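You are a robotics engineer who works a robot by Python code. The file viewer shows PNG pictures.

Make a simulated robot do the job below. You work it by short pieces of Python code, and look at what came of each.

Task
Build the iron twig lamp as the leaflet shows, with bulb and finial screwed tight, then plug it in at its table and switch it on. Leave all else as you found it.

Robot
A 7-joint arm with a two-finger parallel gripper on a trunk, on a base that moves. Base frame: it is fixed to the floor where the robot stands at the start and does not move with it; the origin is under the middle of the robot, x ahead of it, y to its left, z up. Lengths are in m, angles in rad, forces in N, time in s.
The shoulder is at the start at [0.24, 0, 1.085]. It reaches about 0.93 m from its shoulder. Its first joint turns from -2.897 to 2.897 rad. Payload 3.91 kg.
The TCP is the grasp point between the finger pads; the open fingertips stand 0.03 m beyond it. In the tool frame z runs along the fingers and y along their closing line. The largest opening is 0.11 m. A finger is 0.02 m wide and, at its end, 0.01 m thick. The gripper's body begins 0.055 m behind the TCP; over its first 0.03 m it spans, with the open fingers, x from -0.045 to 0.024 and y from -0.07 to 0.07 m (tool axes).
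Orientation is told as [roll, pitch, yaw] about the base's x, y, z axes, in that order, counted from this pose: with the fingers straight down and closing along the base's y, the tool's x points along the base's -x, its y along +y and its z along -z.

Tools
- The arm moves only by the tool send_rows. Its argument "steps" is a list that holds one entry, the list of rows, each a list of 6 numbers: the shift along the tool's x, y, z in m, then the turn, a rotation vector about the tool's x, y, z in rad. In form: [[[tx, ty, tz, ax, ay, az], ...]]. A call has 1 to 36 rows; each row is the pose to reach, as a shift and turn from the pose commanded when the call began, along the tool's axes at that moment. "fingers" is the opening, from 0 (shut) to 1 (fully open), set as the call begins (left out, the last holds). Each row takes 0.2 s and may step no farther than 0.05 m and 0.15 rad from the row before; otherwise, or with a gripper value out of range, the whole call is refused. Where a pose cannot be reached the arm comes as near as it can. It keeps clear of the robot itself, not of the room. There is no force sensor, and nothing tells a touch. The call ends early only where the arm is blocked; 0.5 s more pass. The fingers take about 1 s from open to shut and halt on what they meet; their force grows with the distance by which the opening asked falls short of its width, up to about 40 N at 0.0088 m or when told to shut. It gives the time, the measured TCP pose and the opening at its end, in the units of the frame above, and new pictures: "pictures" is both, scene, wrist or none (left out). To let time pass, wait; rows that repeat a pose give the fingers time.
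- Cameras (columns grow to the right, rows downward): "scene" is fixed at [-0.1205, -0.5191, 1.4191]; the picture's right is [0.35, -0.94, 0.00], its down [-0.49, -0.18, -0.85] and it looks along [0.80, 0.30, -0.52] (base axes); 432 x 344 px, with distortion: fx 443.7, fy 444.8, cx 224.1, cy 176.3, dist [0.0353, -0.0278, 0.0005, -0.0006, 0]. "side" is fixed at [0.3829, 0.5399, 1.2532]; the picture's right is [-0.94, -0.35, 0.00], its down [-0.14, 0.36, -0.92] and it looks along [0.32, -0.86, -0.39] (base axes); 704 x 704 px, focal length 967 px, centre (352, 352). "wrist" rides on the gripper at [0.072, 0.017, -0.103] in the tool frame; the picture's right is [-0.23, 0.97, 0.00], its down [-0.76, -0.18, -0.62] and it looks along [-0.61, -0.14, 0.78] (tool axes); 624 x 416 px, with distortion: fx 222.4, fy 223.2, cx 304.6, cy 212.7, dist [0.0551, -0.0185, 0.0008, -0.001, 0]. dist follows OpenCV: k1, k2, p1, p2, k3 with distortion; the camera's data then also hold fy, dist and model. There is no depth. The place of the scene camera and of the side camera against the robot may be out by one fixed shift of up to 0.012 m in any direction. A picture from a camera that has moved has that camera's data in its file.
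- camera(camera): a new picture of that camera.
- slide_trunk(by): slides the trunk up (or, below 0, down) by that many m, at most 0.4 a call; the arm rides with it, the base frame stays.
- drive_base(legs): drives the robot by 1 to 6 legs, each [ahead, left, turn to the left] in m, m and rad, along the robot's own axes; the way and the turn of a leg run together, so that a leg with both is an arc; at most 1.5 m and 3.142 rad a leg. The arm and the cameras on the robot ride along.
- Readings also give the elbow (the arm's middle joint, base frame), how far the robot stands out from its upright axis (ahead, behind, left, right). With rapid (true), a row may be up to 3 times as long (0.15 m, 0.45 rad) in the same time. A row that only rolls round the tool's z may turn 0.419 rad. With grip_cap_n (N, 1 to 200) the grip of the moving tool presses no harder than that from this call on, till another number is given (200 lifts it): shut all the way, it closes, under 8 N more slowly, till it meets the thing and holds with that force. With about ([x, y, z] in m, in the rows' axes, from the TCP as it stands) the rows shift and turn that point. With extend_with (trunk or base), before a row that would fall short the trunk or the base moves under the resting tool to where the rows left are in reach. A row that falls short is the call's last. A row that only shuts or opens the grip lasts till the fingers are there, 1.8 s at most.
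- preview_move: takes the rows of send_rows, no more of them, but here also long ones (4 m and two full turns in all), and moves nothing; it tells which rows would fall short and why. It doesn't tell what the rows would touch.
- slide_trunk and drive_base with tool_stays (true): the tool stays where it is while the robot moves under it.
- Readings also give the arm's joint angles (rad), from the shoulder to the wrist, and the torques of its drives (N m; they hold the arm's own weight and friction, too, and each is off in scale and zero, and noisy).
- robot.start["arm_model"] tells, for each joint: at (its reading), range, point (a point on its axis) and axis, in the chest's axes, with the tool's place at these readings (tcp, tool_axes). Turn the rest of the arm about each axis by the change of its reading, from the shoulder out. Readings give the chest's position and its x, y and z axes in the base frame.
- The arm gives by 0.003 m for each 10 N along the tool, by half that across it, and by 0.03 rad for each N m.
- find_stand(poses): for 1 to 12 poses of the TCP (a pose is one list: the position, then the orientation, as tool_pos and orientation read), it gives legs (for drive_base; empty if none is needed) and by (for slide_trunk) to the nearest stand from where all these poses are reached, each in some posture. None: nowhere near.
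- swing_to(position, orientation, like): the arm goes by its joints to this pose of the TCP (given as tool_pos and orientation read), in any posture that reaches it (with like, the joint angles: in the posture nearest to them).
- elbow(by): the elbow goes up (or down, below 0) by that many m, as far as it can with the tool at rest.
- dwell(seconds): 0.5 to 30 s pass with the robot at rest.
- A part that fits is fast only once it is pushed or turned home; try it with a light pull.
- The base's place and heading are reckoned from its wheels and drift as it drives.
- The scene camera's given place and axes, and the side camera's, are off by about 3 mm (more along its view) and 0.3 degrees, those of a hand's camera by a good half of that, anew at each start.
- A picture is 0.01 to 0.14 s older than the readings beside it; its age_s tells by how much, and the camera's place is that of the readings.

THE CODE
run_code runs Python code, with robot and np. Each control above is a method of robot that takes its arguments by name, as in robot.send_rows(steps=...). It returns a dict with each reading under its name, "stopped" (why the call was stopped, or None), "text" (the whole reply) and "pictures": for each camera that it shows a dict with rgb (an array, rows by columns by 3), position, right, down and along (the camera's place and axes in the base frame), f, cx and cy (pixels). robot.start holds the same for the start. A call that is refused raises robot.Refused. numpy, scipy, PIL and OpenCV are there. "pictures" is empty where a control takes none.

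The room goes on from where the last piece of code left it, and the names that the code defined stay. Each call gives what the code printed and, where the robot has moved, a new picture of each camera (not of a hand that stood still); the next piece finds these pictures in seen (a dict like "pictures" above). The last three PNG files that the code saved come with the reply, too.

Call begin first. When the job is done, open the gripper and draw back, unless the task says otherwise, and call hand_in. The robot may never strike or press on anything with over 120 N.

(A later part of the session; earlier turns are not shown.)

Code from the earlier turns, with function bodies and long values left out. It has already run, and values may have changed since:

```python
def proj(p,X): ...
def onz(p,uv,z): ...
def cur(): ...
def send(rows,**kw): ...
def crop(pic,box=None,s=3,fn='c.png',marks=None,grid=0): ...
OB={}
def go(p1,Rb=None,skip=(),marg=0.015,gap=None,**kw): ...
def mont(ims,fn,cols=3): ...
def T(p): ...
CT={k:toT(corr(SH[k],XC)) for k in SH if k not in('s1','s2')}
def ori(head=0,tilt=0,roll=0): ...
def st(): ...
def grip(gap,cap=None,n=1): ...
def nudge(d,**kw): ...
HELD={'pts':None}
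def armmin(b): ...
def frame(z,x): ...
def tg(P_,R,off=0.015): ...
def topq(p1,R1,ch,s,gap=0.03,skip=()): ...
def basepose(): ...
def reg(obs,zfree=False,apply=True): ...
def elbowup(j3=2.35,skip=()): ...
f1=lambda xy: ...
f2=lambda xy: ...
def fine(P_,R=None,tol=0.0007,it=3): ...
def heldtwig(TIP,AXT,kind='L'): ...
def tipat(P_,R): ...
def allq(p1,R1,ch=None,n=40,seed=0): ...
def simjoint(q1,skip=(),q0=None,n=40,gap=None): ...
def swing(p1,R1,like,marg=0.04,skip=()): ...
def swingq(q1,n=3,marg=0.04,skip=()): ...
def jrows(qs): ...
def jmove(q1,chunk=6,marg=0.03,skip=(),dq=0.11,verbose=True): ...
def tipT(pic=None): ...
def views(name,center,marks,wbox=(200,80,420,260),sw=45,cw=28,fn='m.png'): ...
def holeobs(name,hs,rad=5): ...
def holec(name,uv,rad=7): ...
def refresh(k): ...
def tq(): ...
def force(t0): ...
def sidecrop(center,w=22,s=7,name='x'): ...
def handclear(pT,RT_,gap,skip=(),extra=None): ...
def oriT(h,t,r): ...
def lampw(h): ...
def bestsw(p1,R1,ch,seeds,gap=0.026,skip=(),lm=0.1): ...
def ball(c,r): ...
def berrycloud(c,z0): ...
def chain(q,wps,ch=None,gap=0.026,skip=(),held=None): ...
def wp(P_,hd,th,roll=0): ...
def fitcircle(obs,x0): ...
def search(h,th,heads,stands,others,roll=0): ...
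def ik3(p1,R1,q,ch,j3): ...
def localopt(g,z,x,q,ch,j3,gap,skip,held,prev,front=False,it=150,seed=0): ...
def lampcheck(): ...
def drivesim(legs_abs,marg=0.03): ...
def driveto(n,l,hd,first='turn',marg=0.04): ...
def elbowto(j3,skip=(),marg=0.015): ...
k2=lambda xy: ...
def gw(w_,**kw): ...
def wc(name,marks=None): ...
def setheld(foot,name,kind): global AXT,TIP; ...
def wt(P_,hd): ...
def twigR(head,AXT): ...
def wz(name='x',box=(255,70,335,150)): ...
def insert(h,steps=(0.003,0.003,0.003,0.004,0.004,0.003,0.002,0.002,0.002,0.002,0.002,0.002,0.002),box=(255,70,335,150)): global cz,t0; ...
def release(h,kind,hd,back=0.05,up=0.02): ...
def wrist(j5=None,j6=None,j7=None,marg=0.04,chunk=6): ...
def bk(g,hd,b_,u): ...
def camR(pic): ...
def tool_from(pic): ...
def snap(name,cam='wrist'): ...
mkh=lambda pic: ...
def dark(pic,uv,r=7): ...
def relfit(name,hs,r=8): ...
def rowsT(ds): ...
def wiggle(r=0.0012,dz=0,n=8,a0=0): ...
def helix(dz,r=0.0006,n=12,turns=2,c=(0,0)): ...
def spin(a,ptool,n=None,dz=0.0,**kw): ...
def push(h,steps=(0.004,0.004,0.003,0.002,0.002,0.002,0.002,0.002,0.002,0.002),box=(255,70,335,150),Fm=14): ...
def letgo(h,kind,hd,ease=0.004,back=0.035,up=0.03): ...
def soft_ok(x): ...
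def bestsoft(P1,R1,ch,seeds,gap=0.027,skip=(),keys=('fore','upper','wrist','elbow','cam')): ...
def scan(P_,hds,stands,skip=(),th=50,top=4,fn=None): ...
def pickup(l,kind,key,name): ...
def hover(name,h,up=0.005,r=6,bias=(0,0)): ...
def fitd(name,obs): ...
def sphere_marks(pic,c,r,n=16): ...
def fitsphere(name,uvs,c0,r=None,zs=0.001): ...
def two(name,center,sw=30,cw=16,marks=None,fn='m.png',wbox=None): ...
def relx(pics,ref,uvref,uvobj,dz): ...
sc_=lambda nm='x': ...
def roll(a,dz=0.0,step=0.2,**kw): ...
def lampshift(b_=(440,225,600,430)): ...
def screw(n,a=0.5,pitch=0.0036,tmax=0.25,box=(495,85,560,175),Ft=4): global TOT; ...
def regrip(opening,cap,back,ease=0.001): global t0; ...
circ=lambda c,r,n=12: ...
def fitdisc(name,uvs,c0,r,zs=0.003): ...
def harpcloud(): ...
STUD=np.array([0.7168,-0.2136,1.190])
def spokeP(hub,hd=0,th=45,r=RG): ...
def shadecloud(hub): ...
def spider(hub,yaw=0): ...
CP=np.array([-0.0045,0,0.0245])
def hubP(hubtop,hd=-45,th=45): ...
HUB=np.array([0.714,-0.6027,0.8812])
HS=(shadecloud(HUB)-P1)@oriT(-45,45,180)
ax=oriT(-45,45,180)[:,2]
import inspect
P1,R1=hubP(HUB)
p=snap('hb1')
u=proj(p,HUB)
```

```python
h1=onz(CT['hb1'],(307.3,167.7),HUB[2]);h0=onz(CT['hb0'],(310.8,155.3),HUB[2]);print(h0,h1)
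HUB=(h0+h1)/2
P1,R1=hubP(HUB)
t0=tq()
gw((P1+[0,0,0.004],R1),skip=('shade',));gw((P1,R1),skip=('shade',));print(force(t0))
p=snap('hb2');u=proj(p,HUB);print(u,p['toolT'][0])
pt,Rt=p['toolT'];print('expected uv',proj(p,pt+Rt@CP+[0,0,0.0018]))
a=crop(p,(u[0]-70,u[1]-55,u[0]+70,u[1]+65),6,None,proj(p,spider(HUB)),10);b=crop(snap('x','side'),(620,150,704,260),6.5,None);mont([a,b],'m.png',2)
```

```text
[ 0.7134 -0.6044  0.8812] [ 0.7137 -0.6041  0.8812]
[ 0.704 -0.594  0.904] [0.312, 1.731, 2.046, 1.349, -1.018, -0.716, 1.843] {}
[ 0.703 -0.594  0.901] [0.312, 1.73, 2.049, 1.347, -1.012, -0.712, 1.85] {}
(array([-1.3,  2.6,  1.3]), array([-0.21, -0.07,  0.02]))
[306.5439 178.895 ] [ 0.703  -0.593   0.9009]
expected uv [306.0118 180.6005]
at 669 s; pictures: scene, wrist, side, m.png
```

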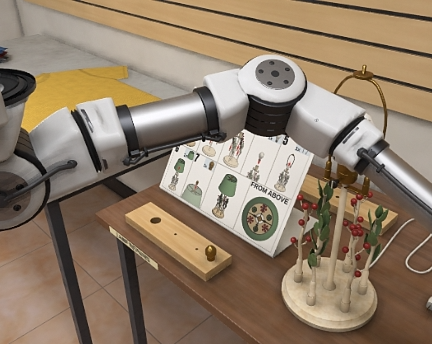

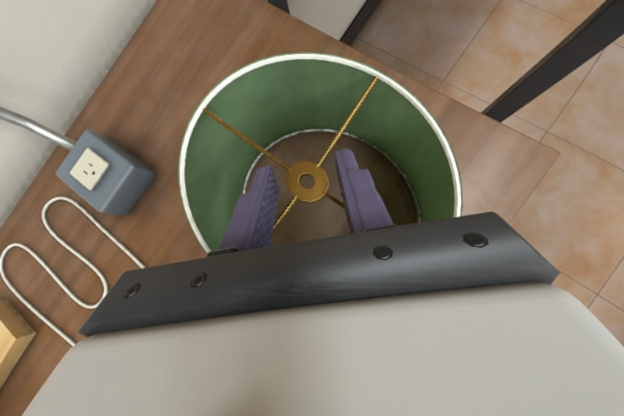

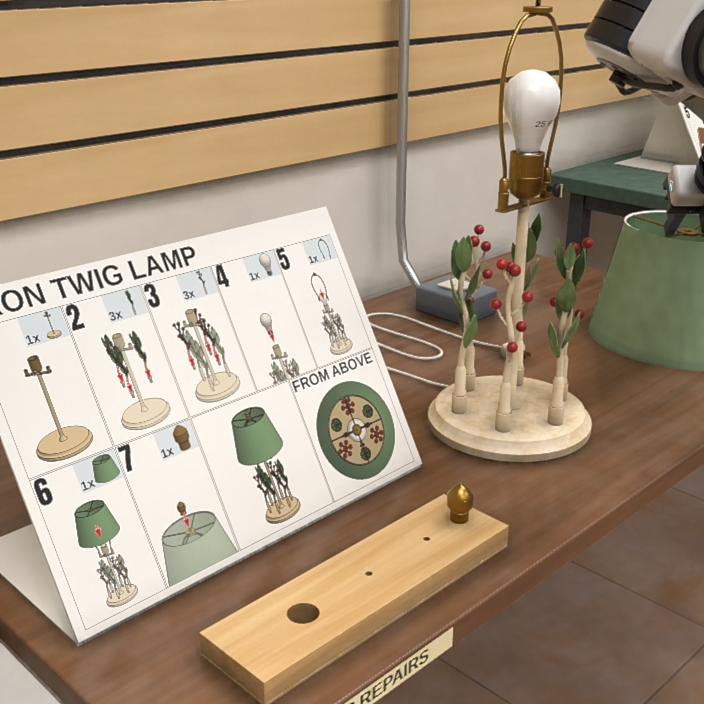

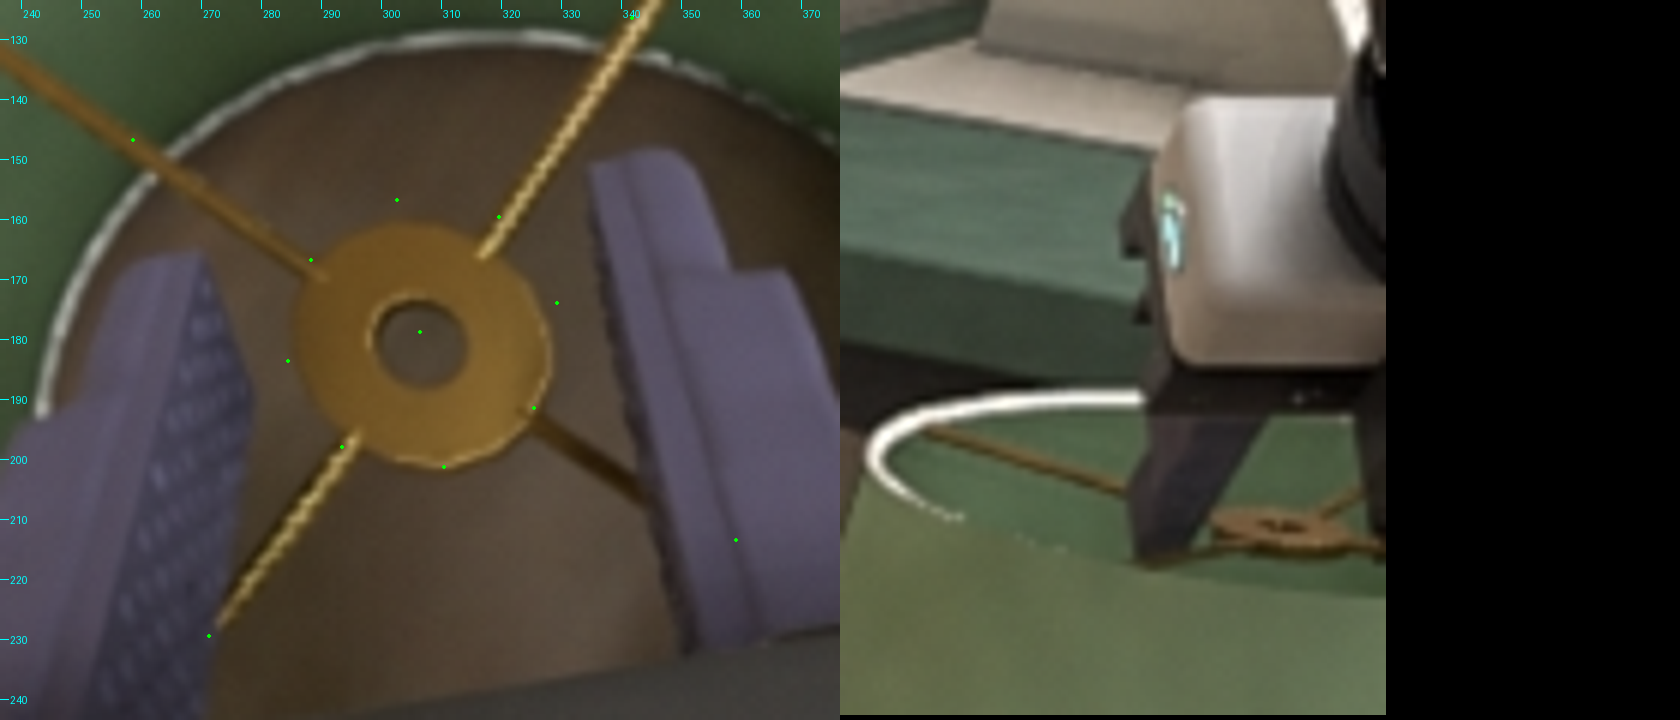

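```python
r=grip(0.034,cap=5);print(r['finger_gap'])
t0=tq()
r=grip(0.020,cap=5,n=3);print(r['finger_gap'],force(t0))
p=snap('hb3')
a=crop(p,(u[0]-70,u[1]-55,u[0]+70,u[1]+65),6,None,None,10);b=crop(snap('x','side'),(620,150,704,260),6.5,None);mont([a,b],'m.png',2)
```

```text
0.0361
0.0272 (array([ 0.7, -2.1, -1.8]), array([0.15, 0.06, 0.01]))
at 672 s; pictures: scene, wrist, side, m.png
```

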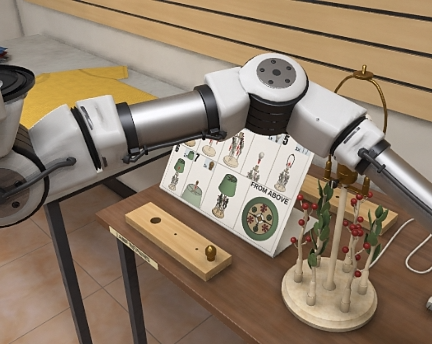

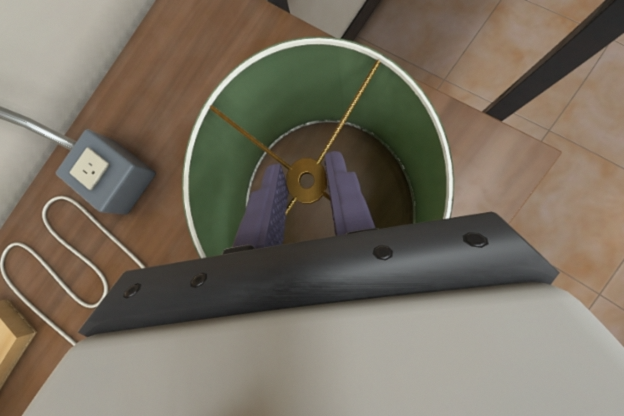

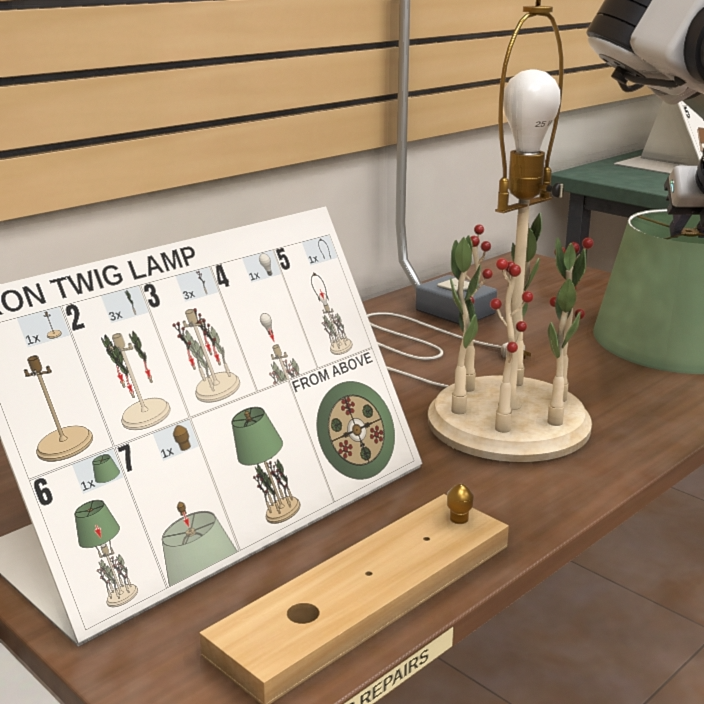

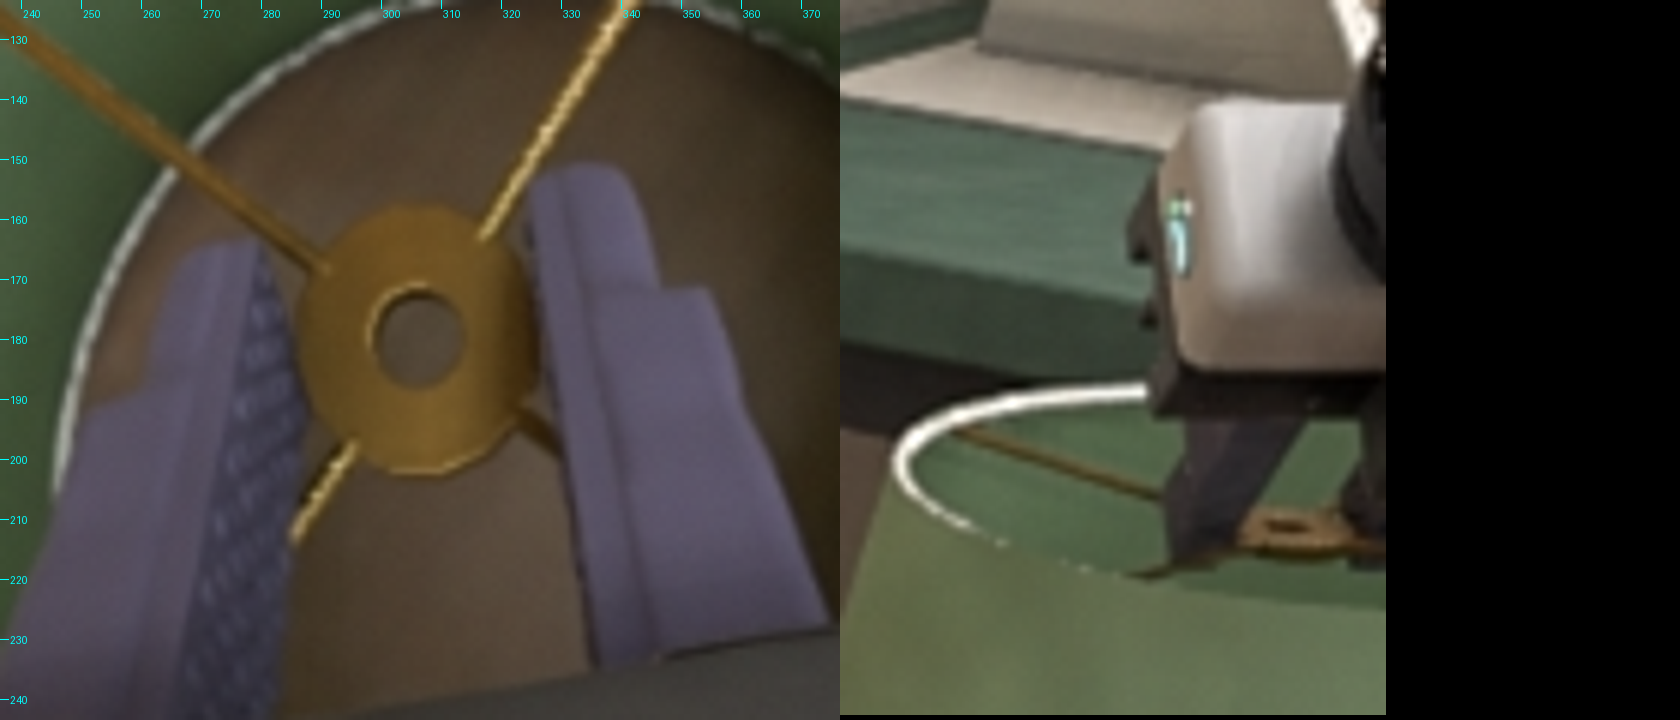

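```python
r=nudge([0,0,0.015],step=0.003);print(r['finger_gap'],force(t0))
p=snap('hb4')
a=crop(p,(u[0]-70,u[1]-55,u[0]+70,u[1]+65),6,None,None,10);b=crop(snap('x','side'),(560,150,704,400),3,None);mont([a,b],'m.png',2)
```

```text
0.0267 (array([ 1.1, -1.4, -3. ]), array([-0.06, -0.05, -0.03]))
at 674 s; pictures: scene, wrist, side, m.png
```

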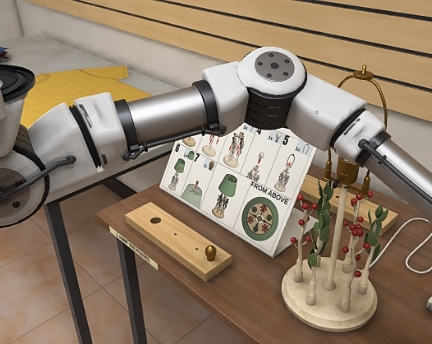

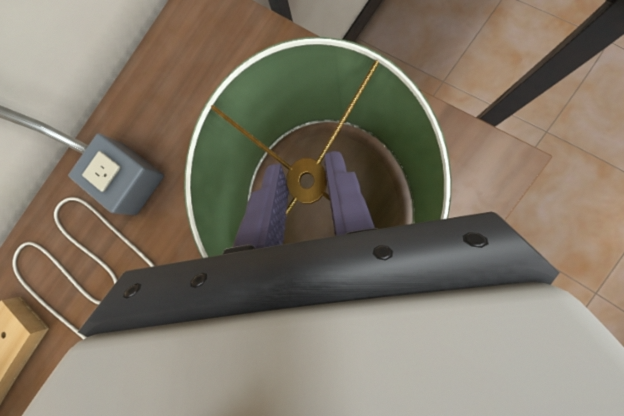

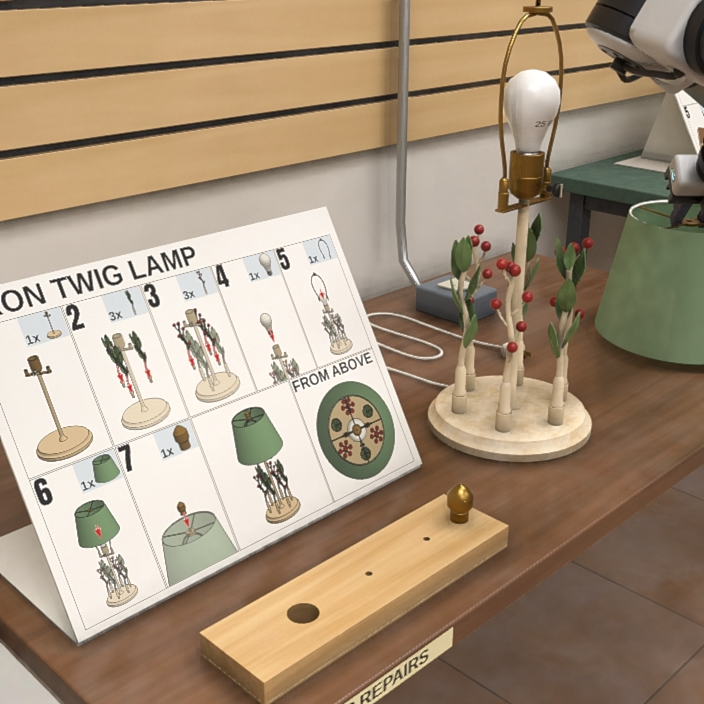

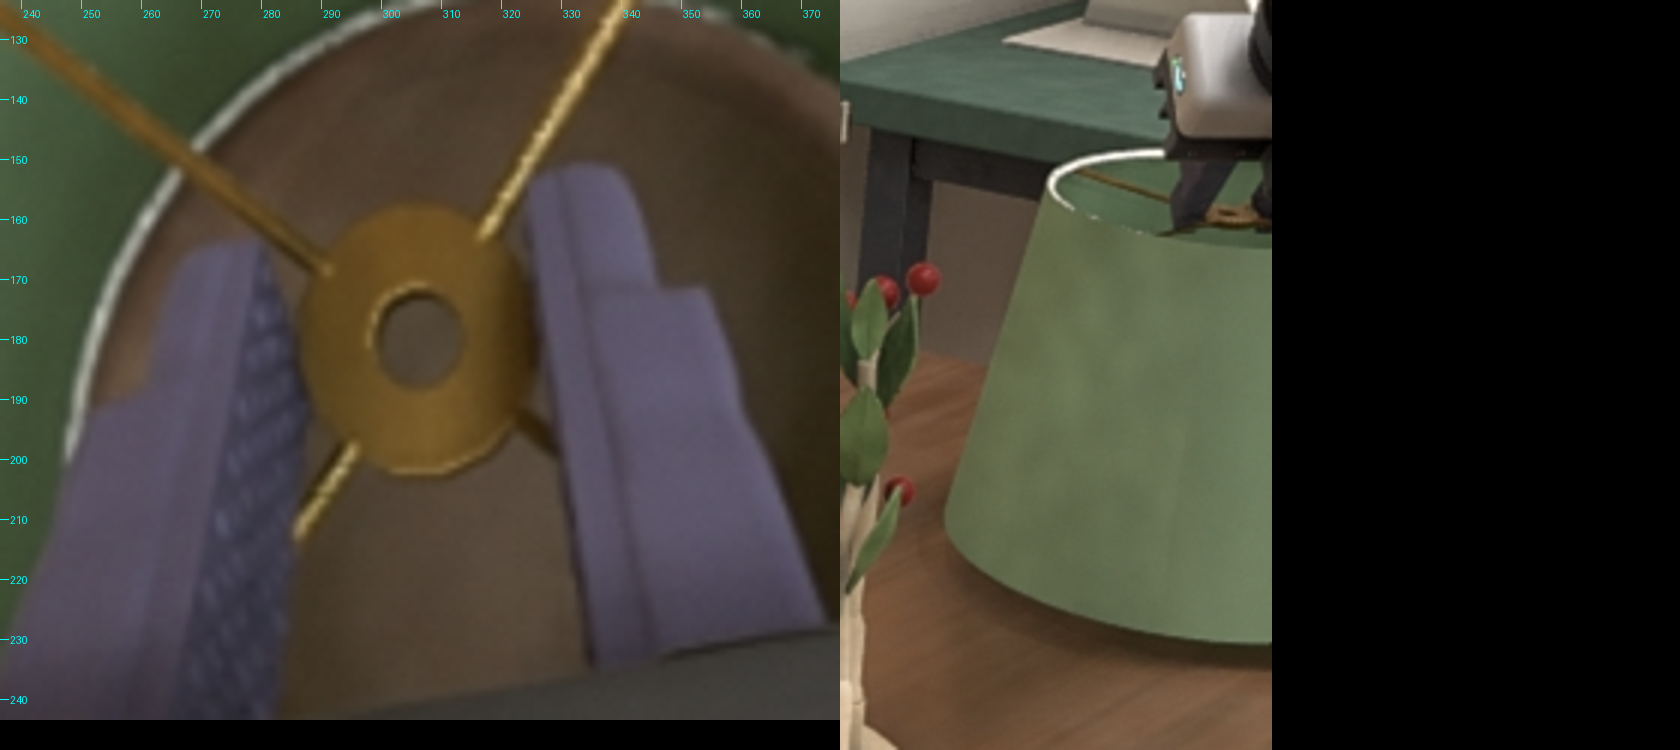

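```python
HELD['pts']=HS;SHOB=OB.pop('shade',None)
top=STUD+[0,0,0.199]
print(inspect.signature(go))
r=gw(hubP(HUB+[0,0,0.1]),step=0.015);print(r['finger_gap'])
p=snap('hb5');a=crop(p,(u[0]-70,u[1]-55,u[0]+70,u[1]+65),5,None,None,10)
r=gw(hubP([0.70,-0.54,1.2],-40),step=0.02);print(r['finger_gap'])
p=snap('hb6');b=crop(p,(u[0]-70,u[1]-55,u[0]+70,u[1]+65),5,None,None,10);mont([a,b],'m.png',2)
```

```text
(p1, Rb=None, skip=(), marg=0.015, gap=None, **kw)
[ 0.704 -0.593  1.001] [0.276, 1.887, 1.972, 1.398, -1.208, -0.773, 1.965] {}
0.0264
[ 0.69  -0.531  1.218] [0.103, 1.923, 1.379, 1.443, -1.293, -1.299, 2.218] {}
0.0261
at 678 s; pictures: scene, wrist, side, m.png
```

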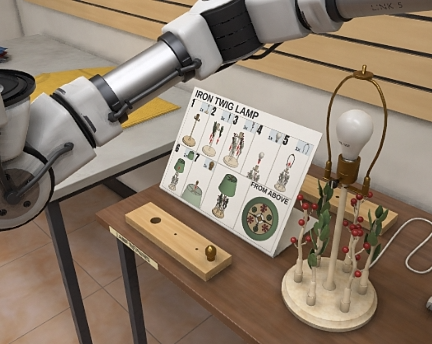

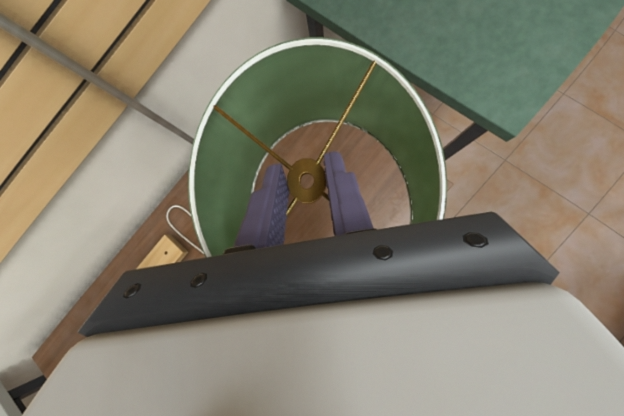

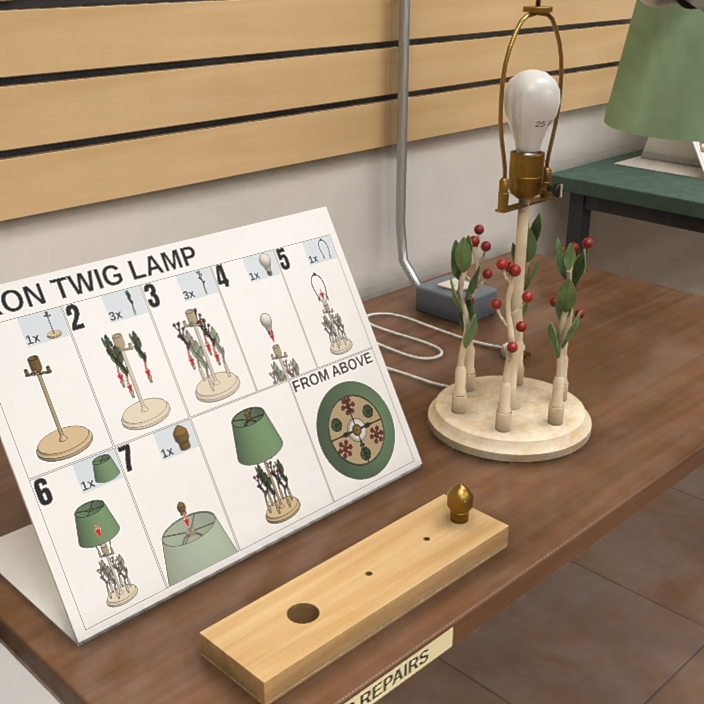

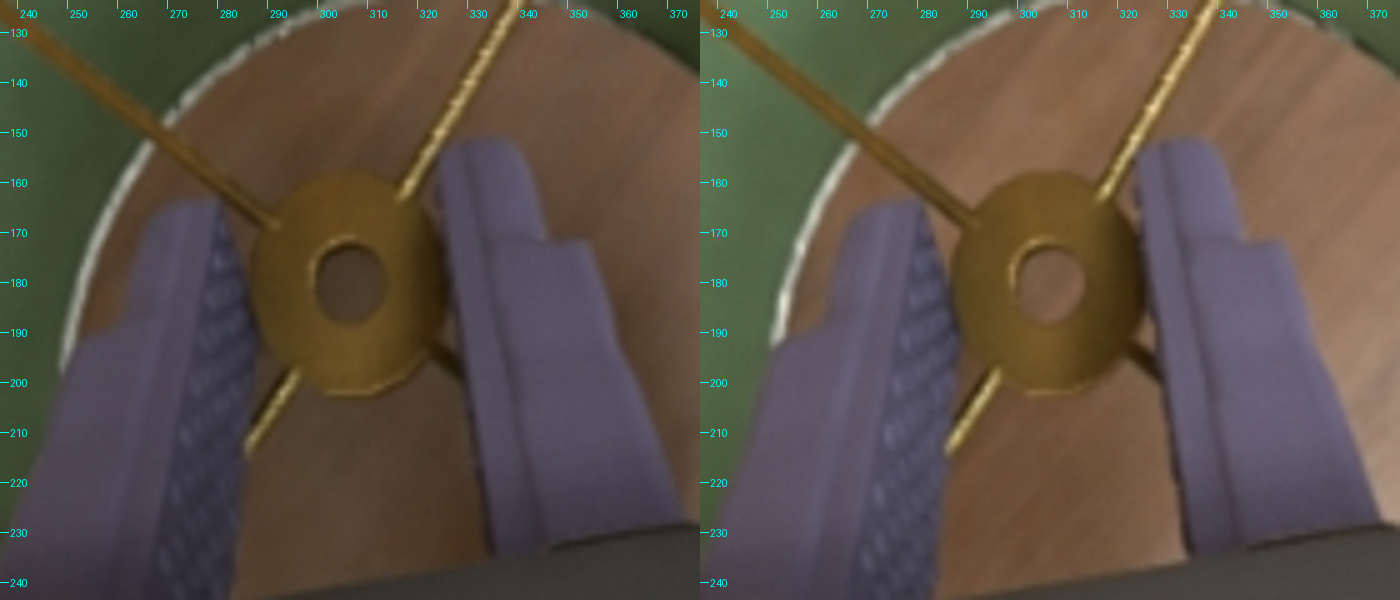

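```python
r=gw(hubP([0.70,-0.48,top[2]],-35),step=0.02);print(r['finger_gap'])
r=gw(hubP([0.705,-0.36,top[2]],-35),step=0.02);print(r['finger_gap'])
p=snap('hb7');a=crop(p,(150,20,470,260),2.5,None,None,10);s=snap('x','side')
b=crop(s,(470,0,704,120),4,None,proj(s,circ(np.array([0.705,-0.36,top[2]-0.164]),0.122,24)),10);mont([a,b],'m.png',2)
```

```text
[ 0.686 -0.472  1.405] [0.201, 2.03, 1.009, 1.147, -1.218, -1.681, 2.438] {}
0.0256
[ 0.695 -0.352  1.41 ] [-0.105, 1.96, 0.829, 1.419, -1.307, -1.77, 2.463] {'held': (0.033, 'harpL')}
0.0253
at 683 s; pictures: scene, wrist, side, m.png
```

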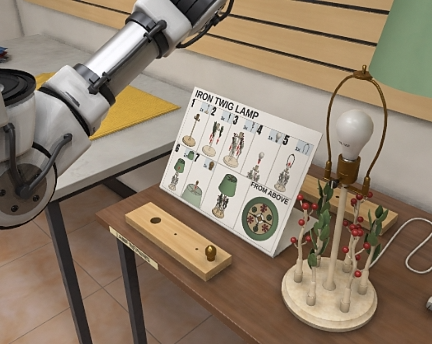

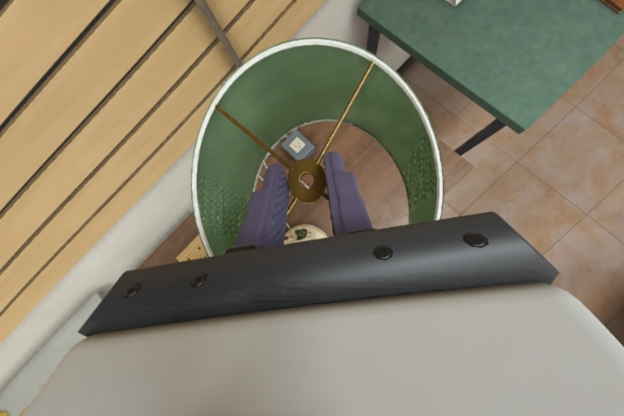

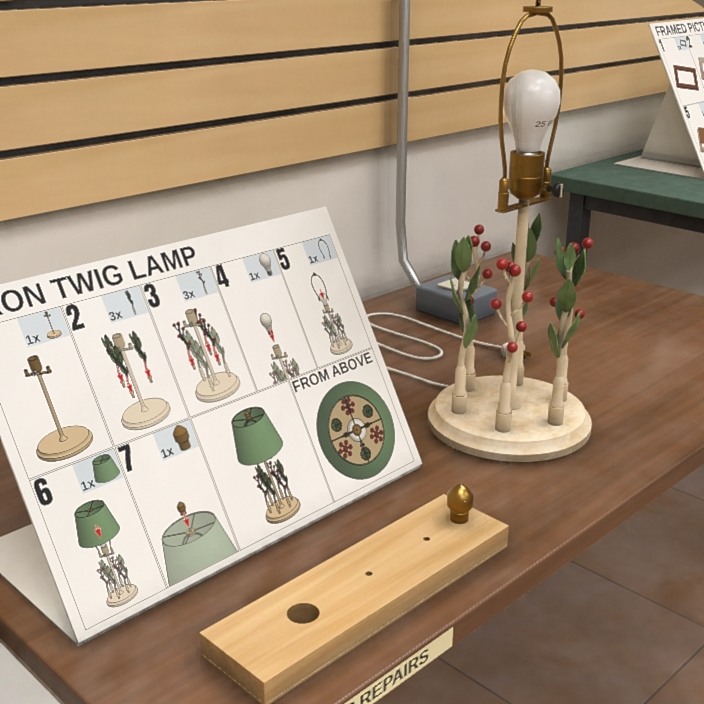

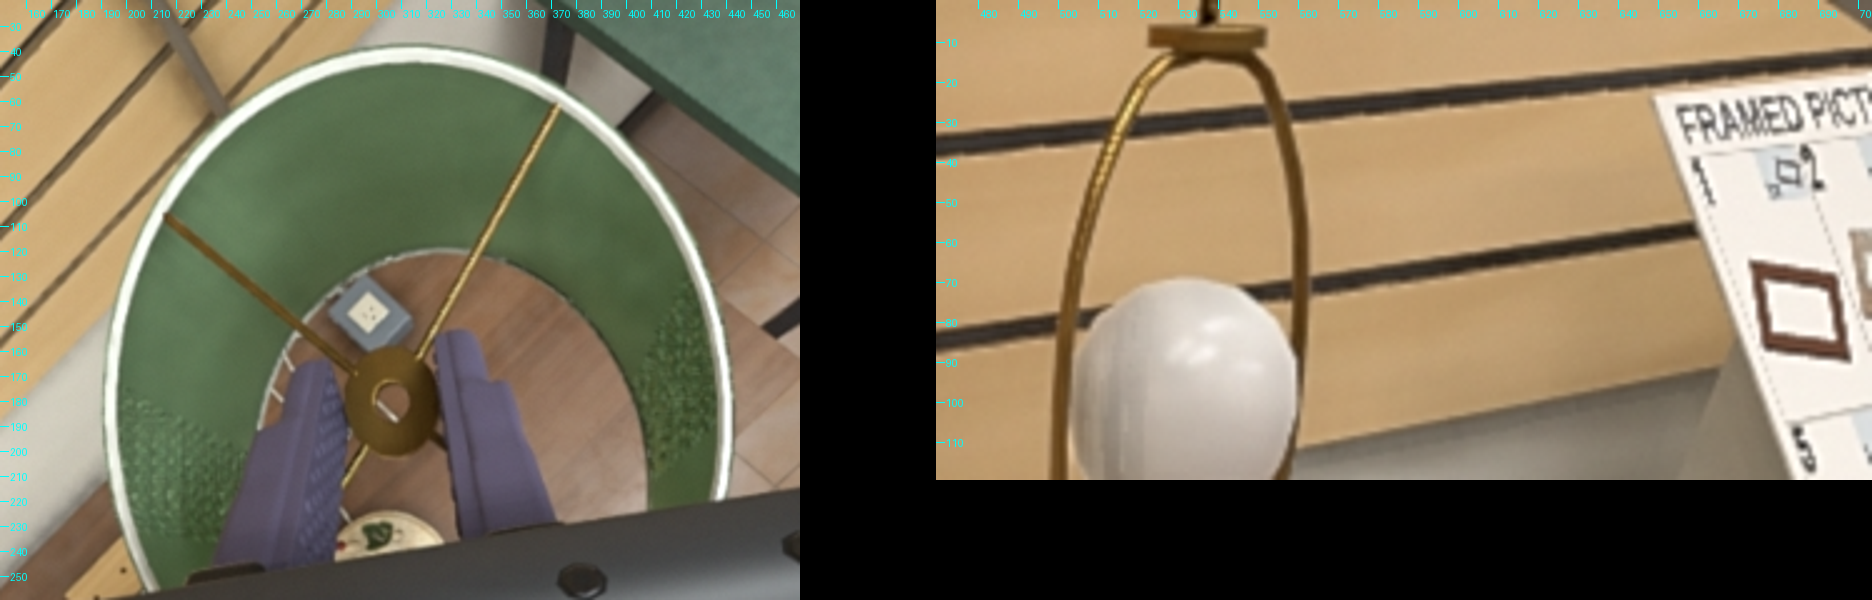

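```python
r=send([[0.]*6],grip_cap_n=3.5);print(r['finger_gap'],r['time'] if 'time' in r else '')
s=snap('x','scene');hc=np.array([0.705,-0.36,top[2]])
mk=np.vstack([circ(hc-[0,0,0.164],0.122,36),[STUD,STUD+[0,0,0.013]]])
crop(s,(330,0,432,130),7,'c.png',proj(s,mk),10)
```

```text
0.0253 683.0
at 683 s; pictures: scene, wrist, side, c.png
```

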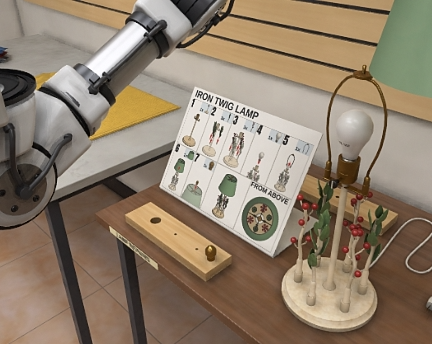

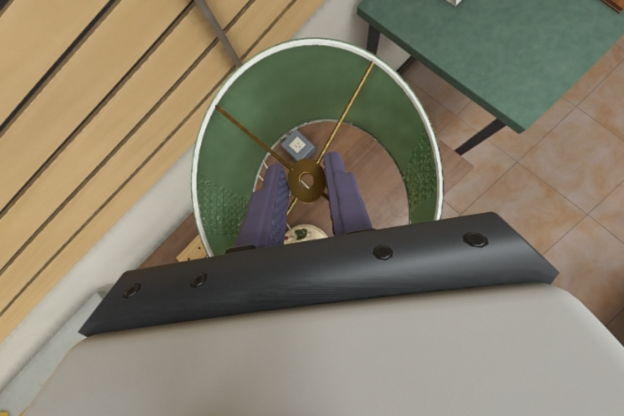

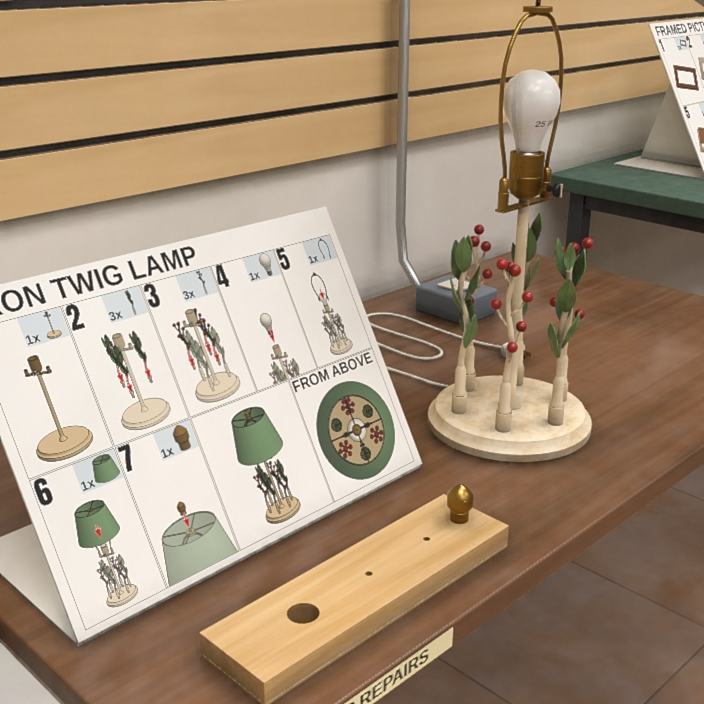

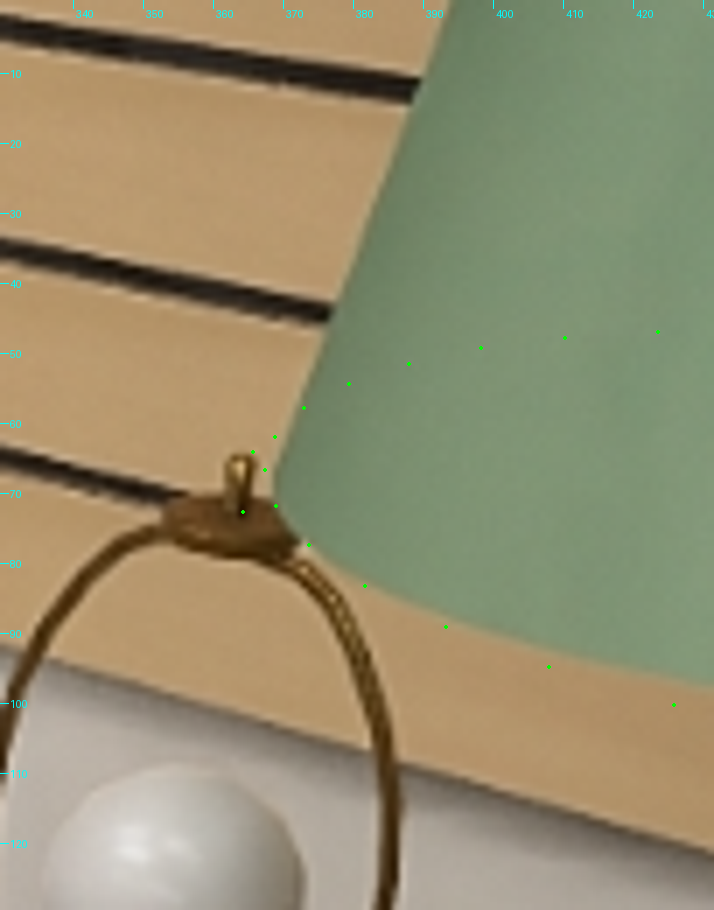

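```python
r=gw(hubP(top,-35),step=0.025);print(r['finger_gap'])
s1=snap('x','scene')
r=gw(hubP(STUD+[0,0,0.11],-42),step=0.02,marg=0.005);print(r['finger_gap'])
p1=snap('hb8')
r=gw(hubP(STUD+[0,0,0.04]),step=0.02,marg=0.0);print(r['finger_gap'])
p=snap('hb9')
mk=np.vstack([circ(STUD,0.015,12),[STUD,STUD+[0,0,0.013]]])
mont([crop(p1,(250,130,370,260),6,None,proj(p1,mk),10),crop(p,(250,130,370,260),6,None,proj(p,mk),10)],'m.png',2)
```

```text
[ 0.705 -0.204  1.409] [-0.445, 1.868, 0.668, 1.593, -1.457, -1.798, 2.578] {}
0.0253
[ 0.705 -0.205  1.318] [-0.55, 1.695, 0.759, 1.82, -1.485, -1.66, 2.611] {}
0.0253
[ 0.708 -0.205  1.248] [-0.607, 1.536, 0.833, 1.969, -1.421, -1.58, 2.649] {'finger': (0.021, 'harpL')}
0.0253
at 688 s; pictures: scene, wrist, side, m.png
```

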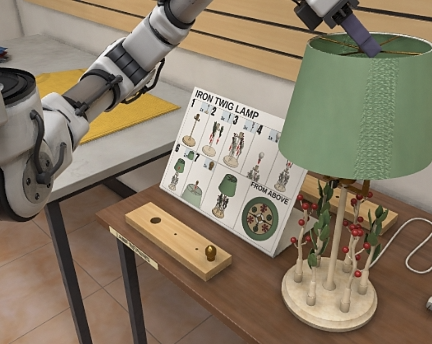

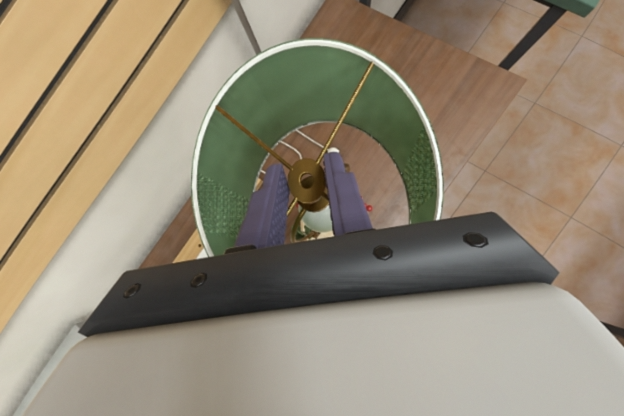

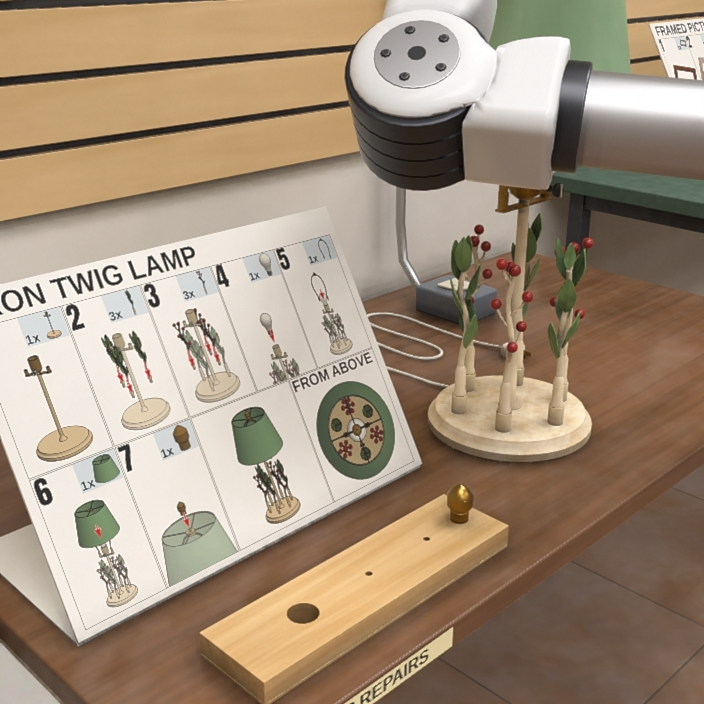

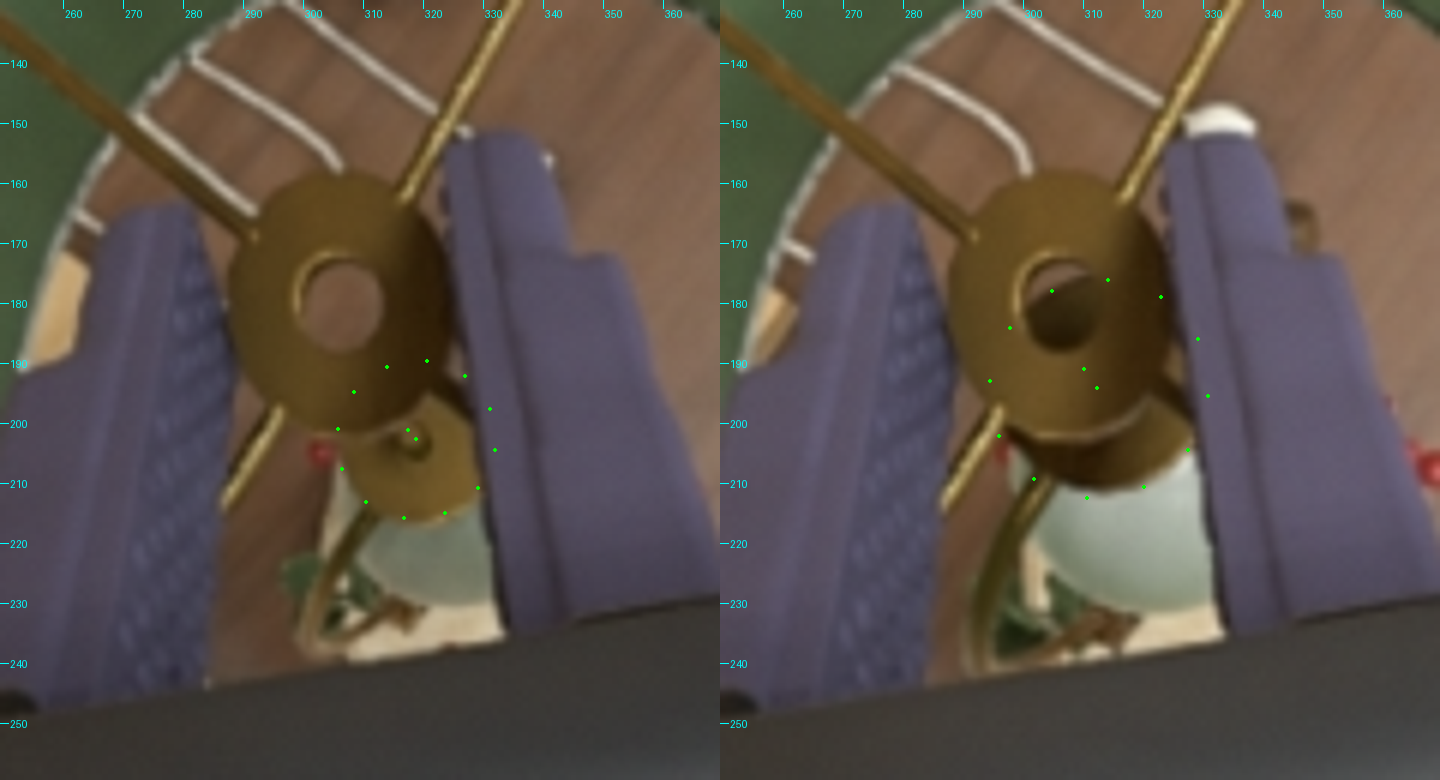

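```python
t0=tq()
r=gw(hubP(STUD+[0,0,0.0215]),step=0.01,skip=('harpL',));print(r['finger_gap'],force(t0))
p=snap('hb10')
mk=np.vstack([circ(STUD,0.015,12),[STUD,STUD+[0,0,0.013]]])
pt,Rt=p['toolT'];print('hub top',pt+Rt@CP+[0,0,0.0018])
mont([crop(p,(275,150,340,215),11,None,proj(p,mk),5),crop(snap('x','scene'),(330,25,410,90),10,None)],'m.png',2)
```

```text
[ 0.706 -0.202  1.232] [-0.62, 1.506, 0.853, 1.998, -1.403, -1.574, 2.646] {}
0.0253 (array([ 0.9, -1.1,  0.5]), array([0.22, 0.17, 0.06]))
hub top [ 0.7155 -0.2123  1.212 ]
at 688 s; pictures: scene, wrist, side, m.png
```

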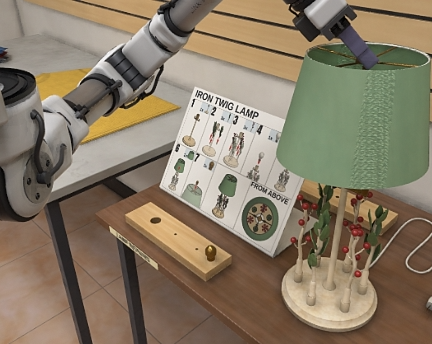

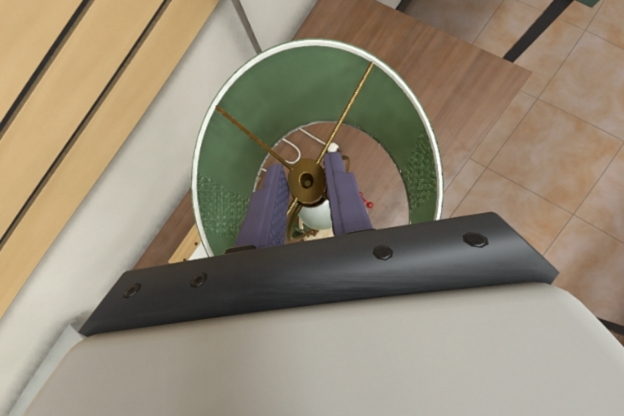

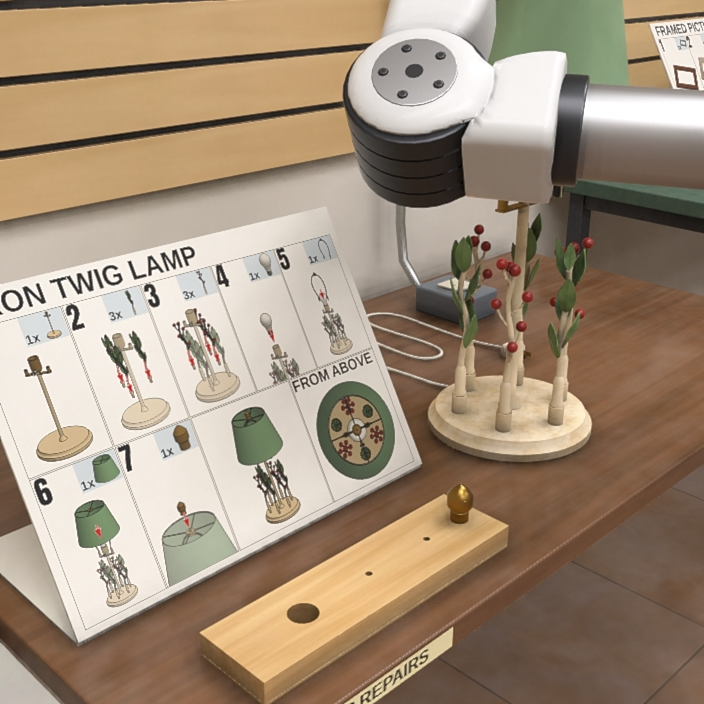

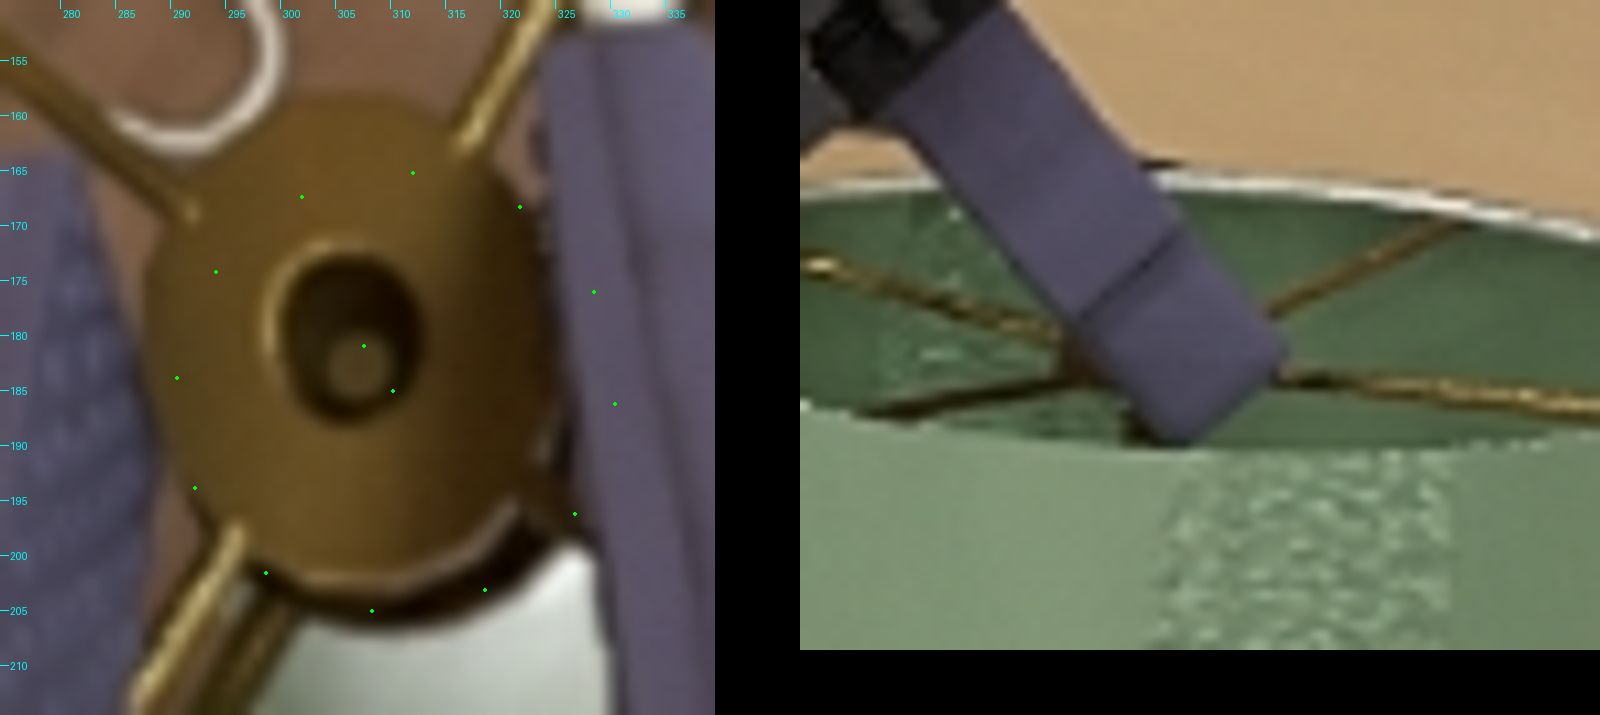

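```python
t0=tq();ims=[]
for d in (0.007,0.004,0.002,0.002):
    r=nudge([0,0,-d],step=0.004);F=force(t0)[0];p=snap('hb11');ims.append(crop(p,(275,150,340,215),7,None,None,5))
    print(np.round(T(r['tool_pos']),4),r['finger_gap'],F)
    if F[2]>4: break
mont(ims,'m.png',4)
```

```text
[ 0.707  -0.2028  1.2245] 0.0253 [-0.4  0.5  0.4]
[ 0.7069 -0.2025  1.2207] 0.0253 [ 1.2 -1.1  1. ]
[ 0.7057 -0.2022  1.2199] 0.0253 [ 0.4 -0.1  4.3]
at 690 s; pictures: scene, wrist, side, m.png
```

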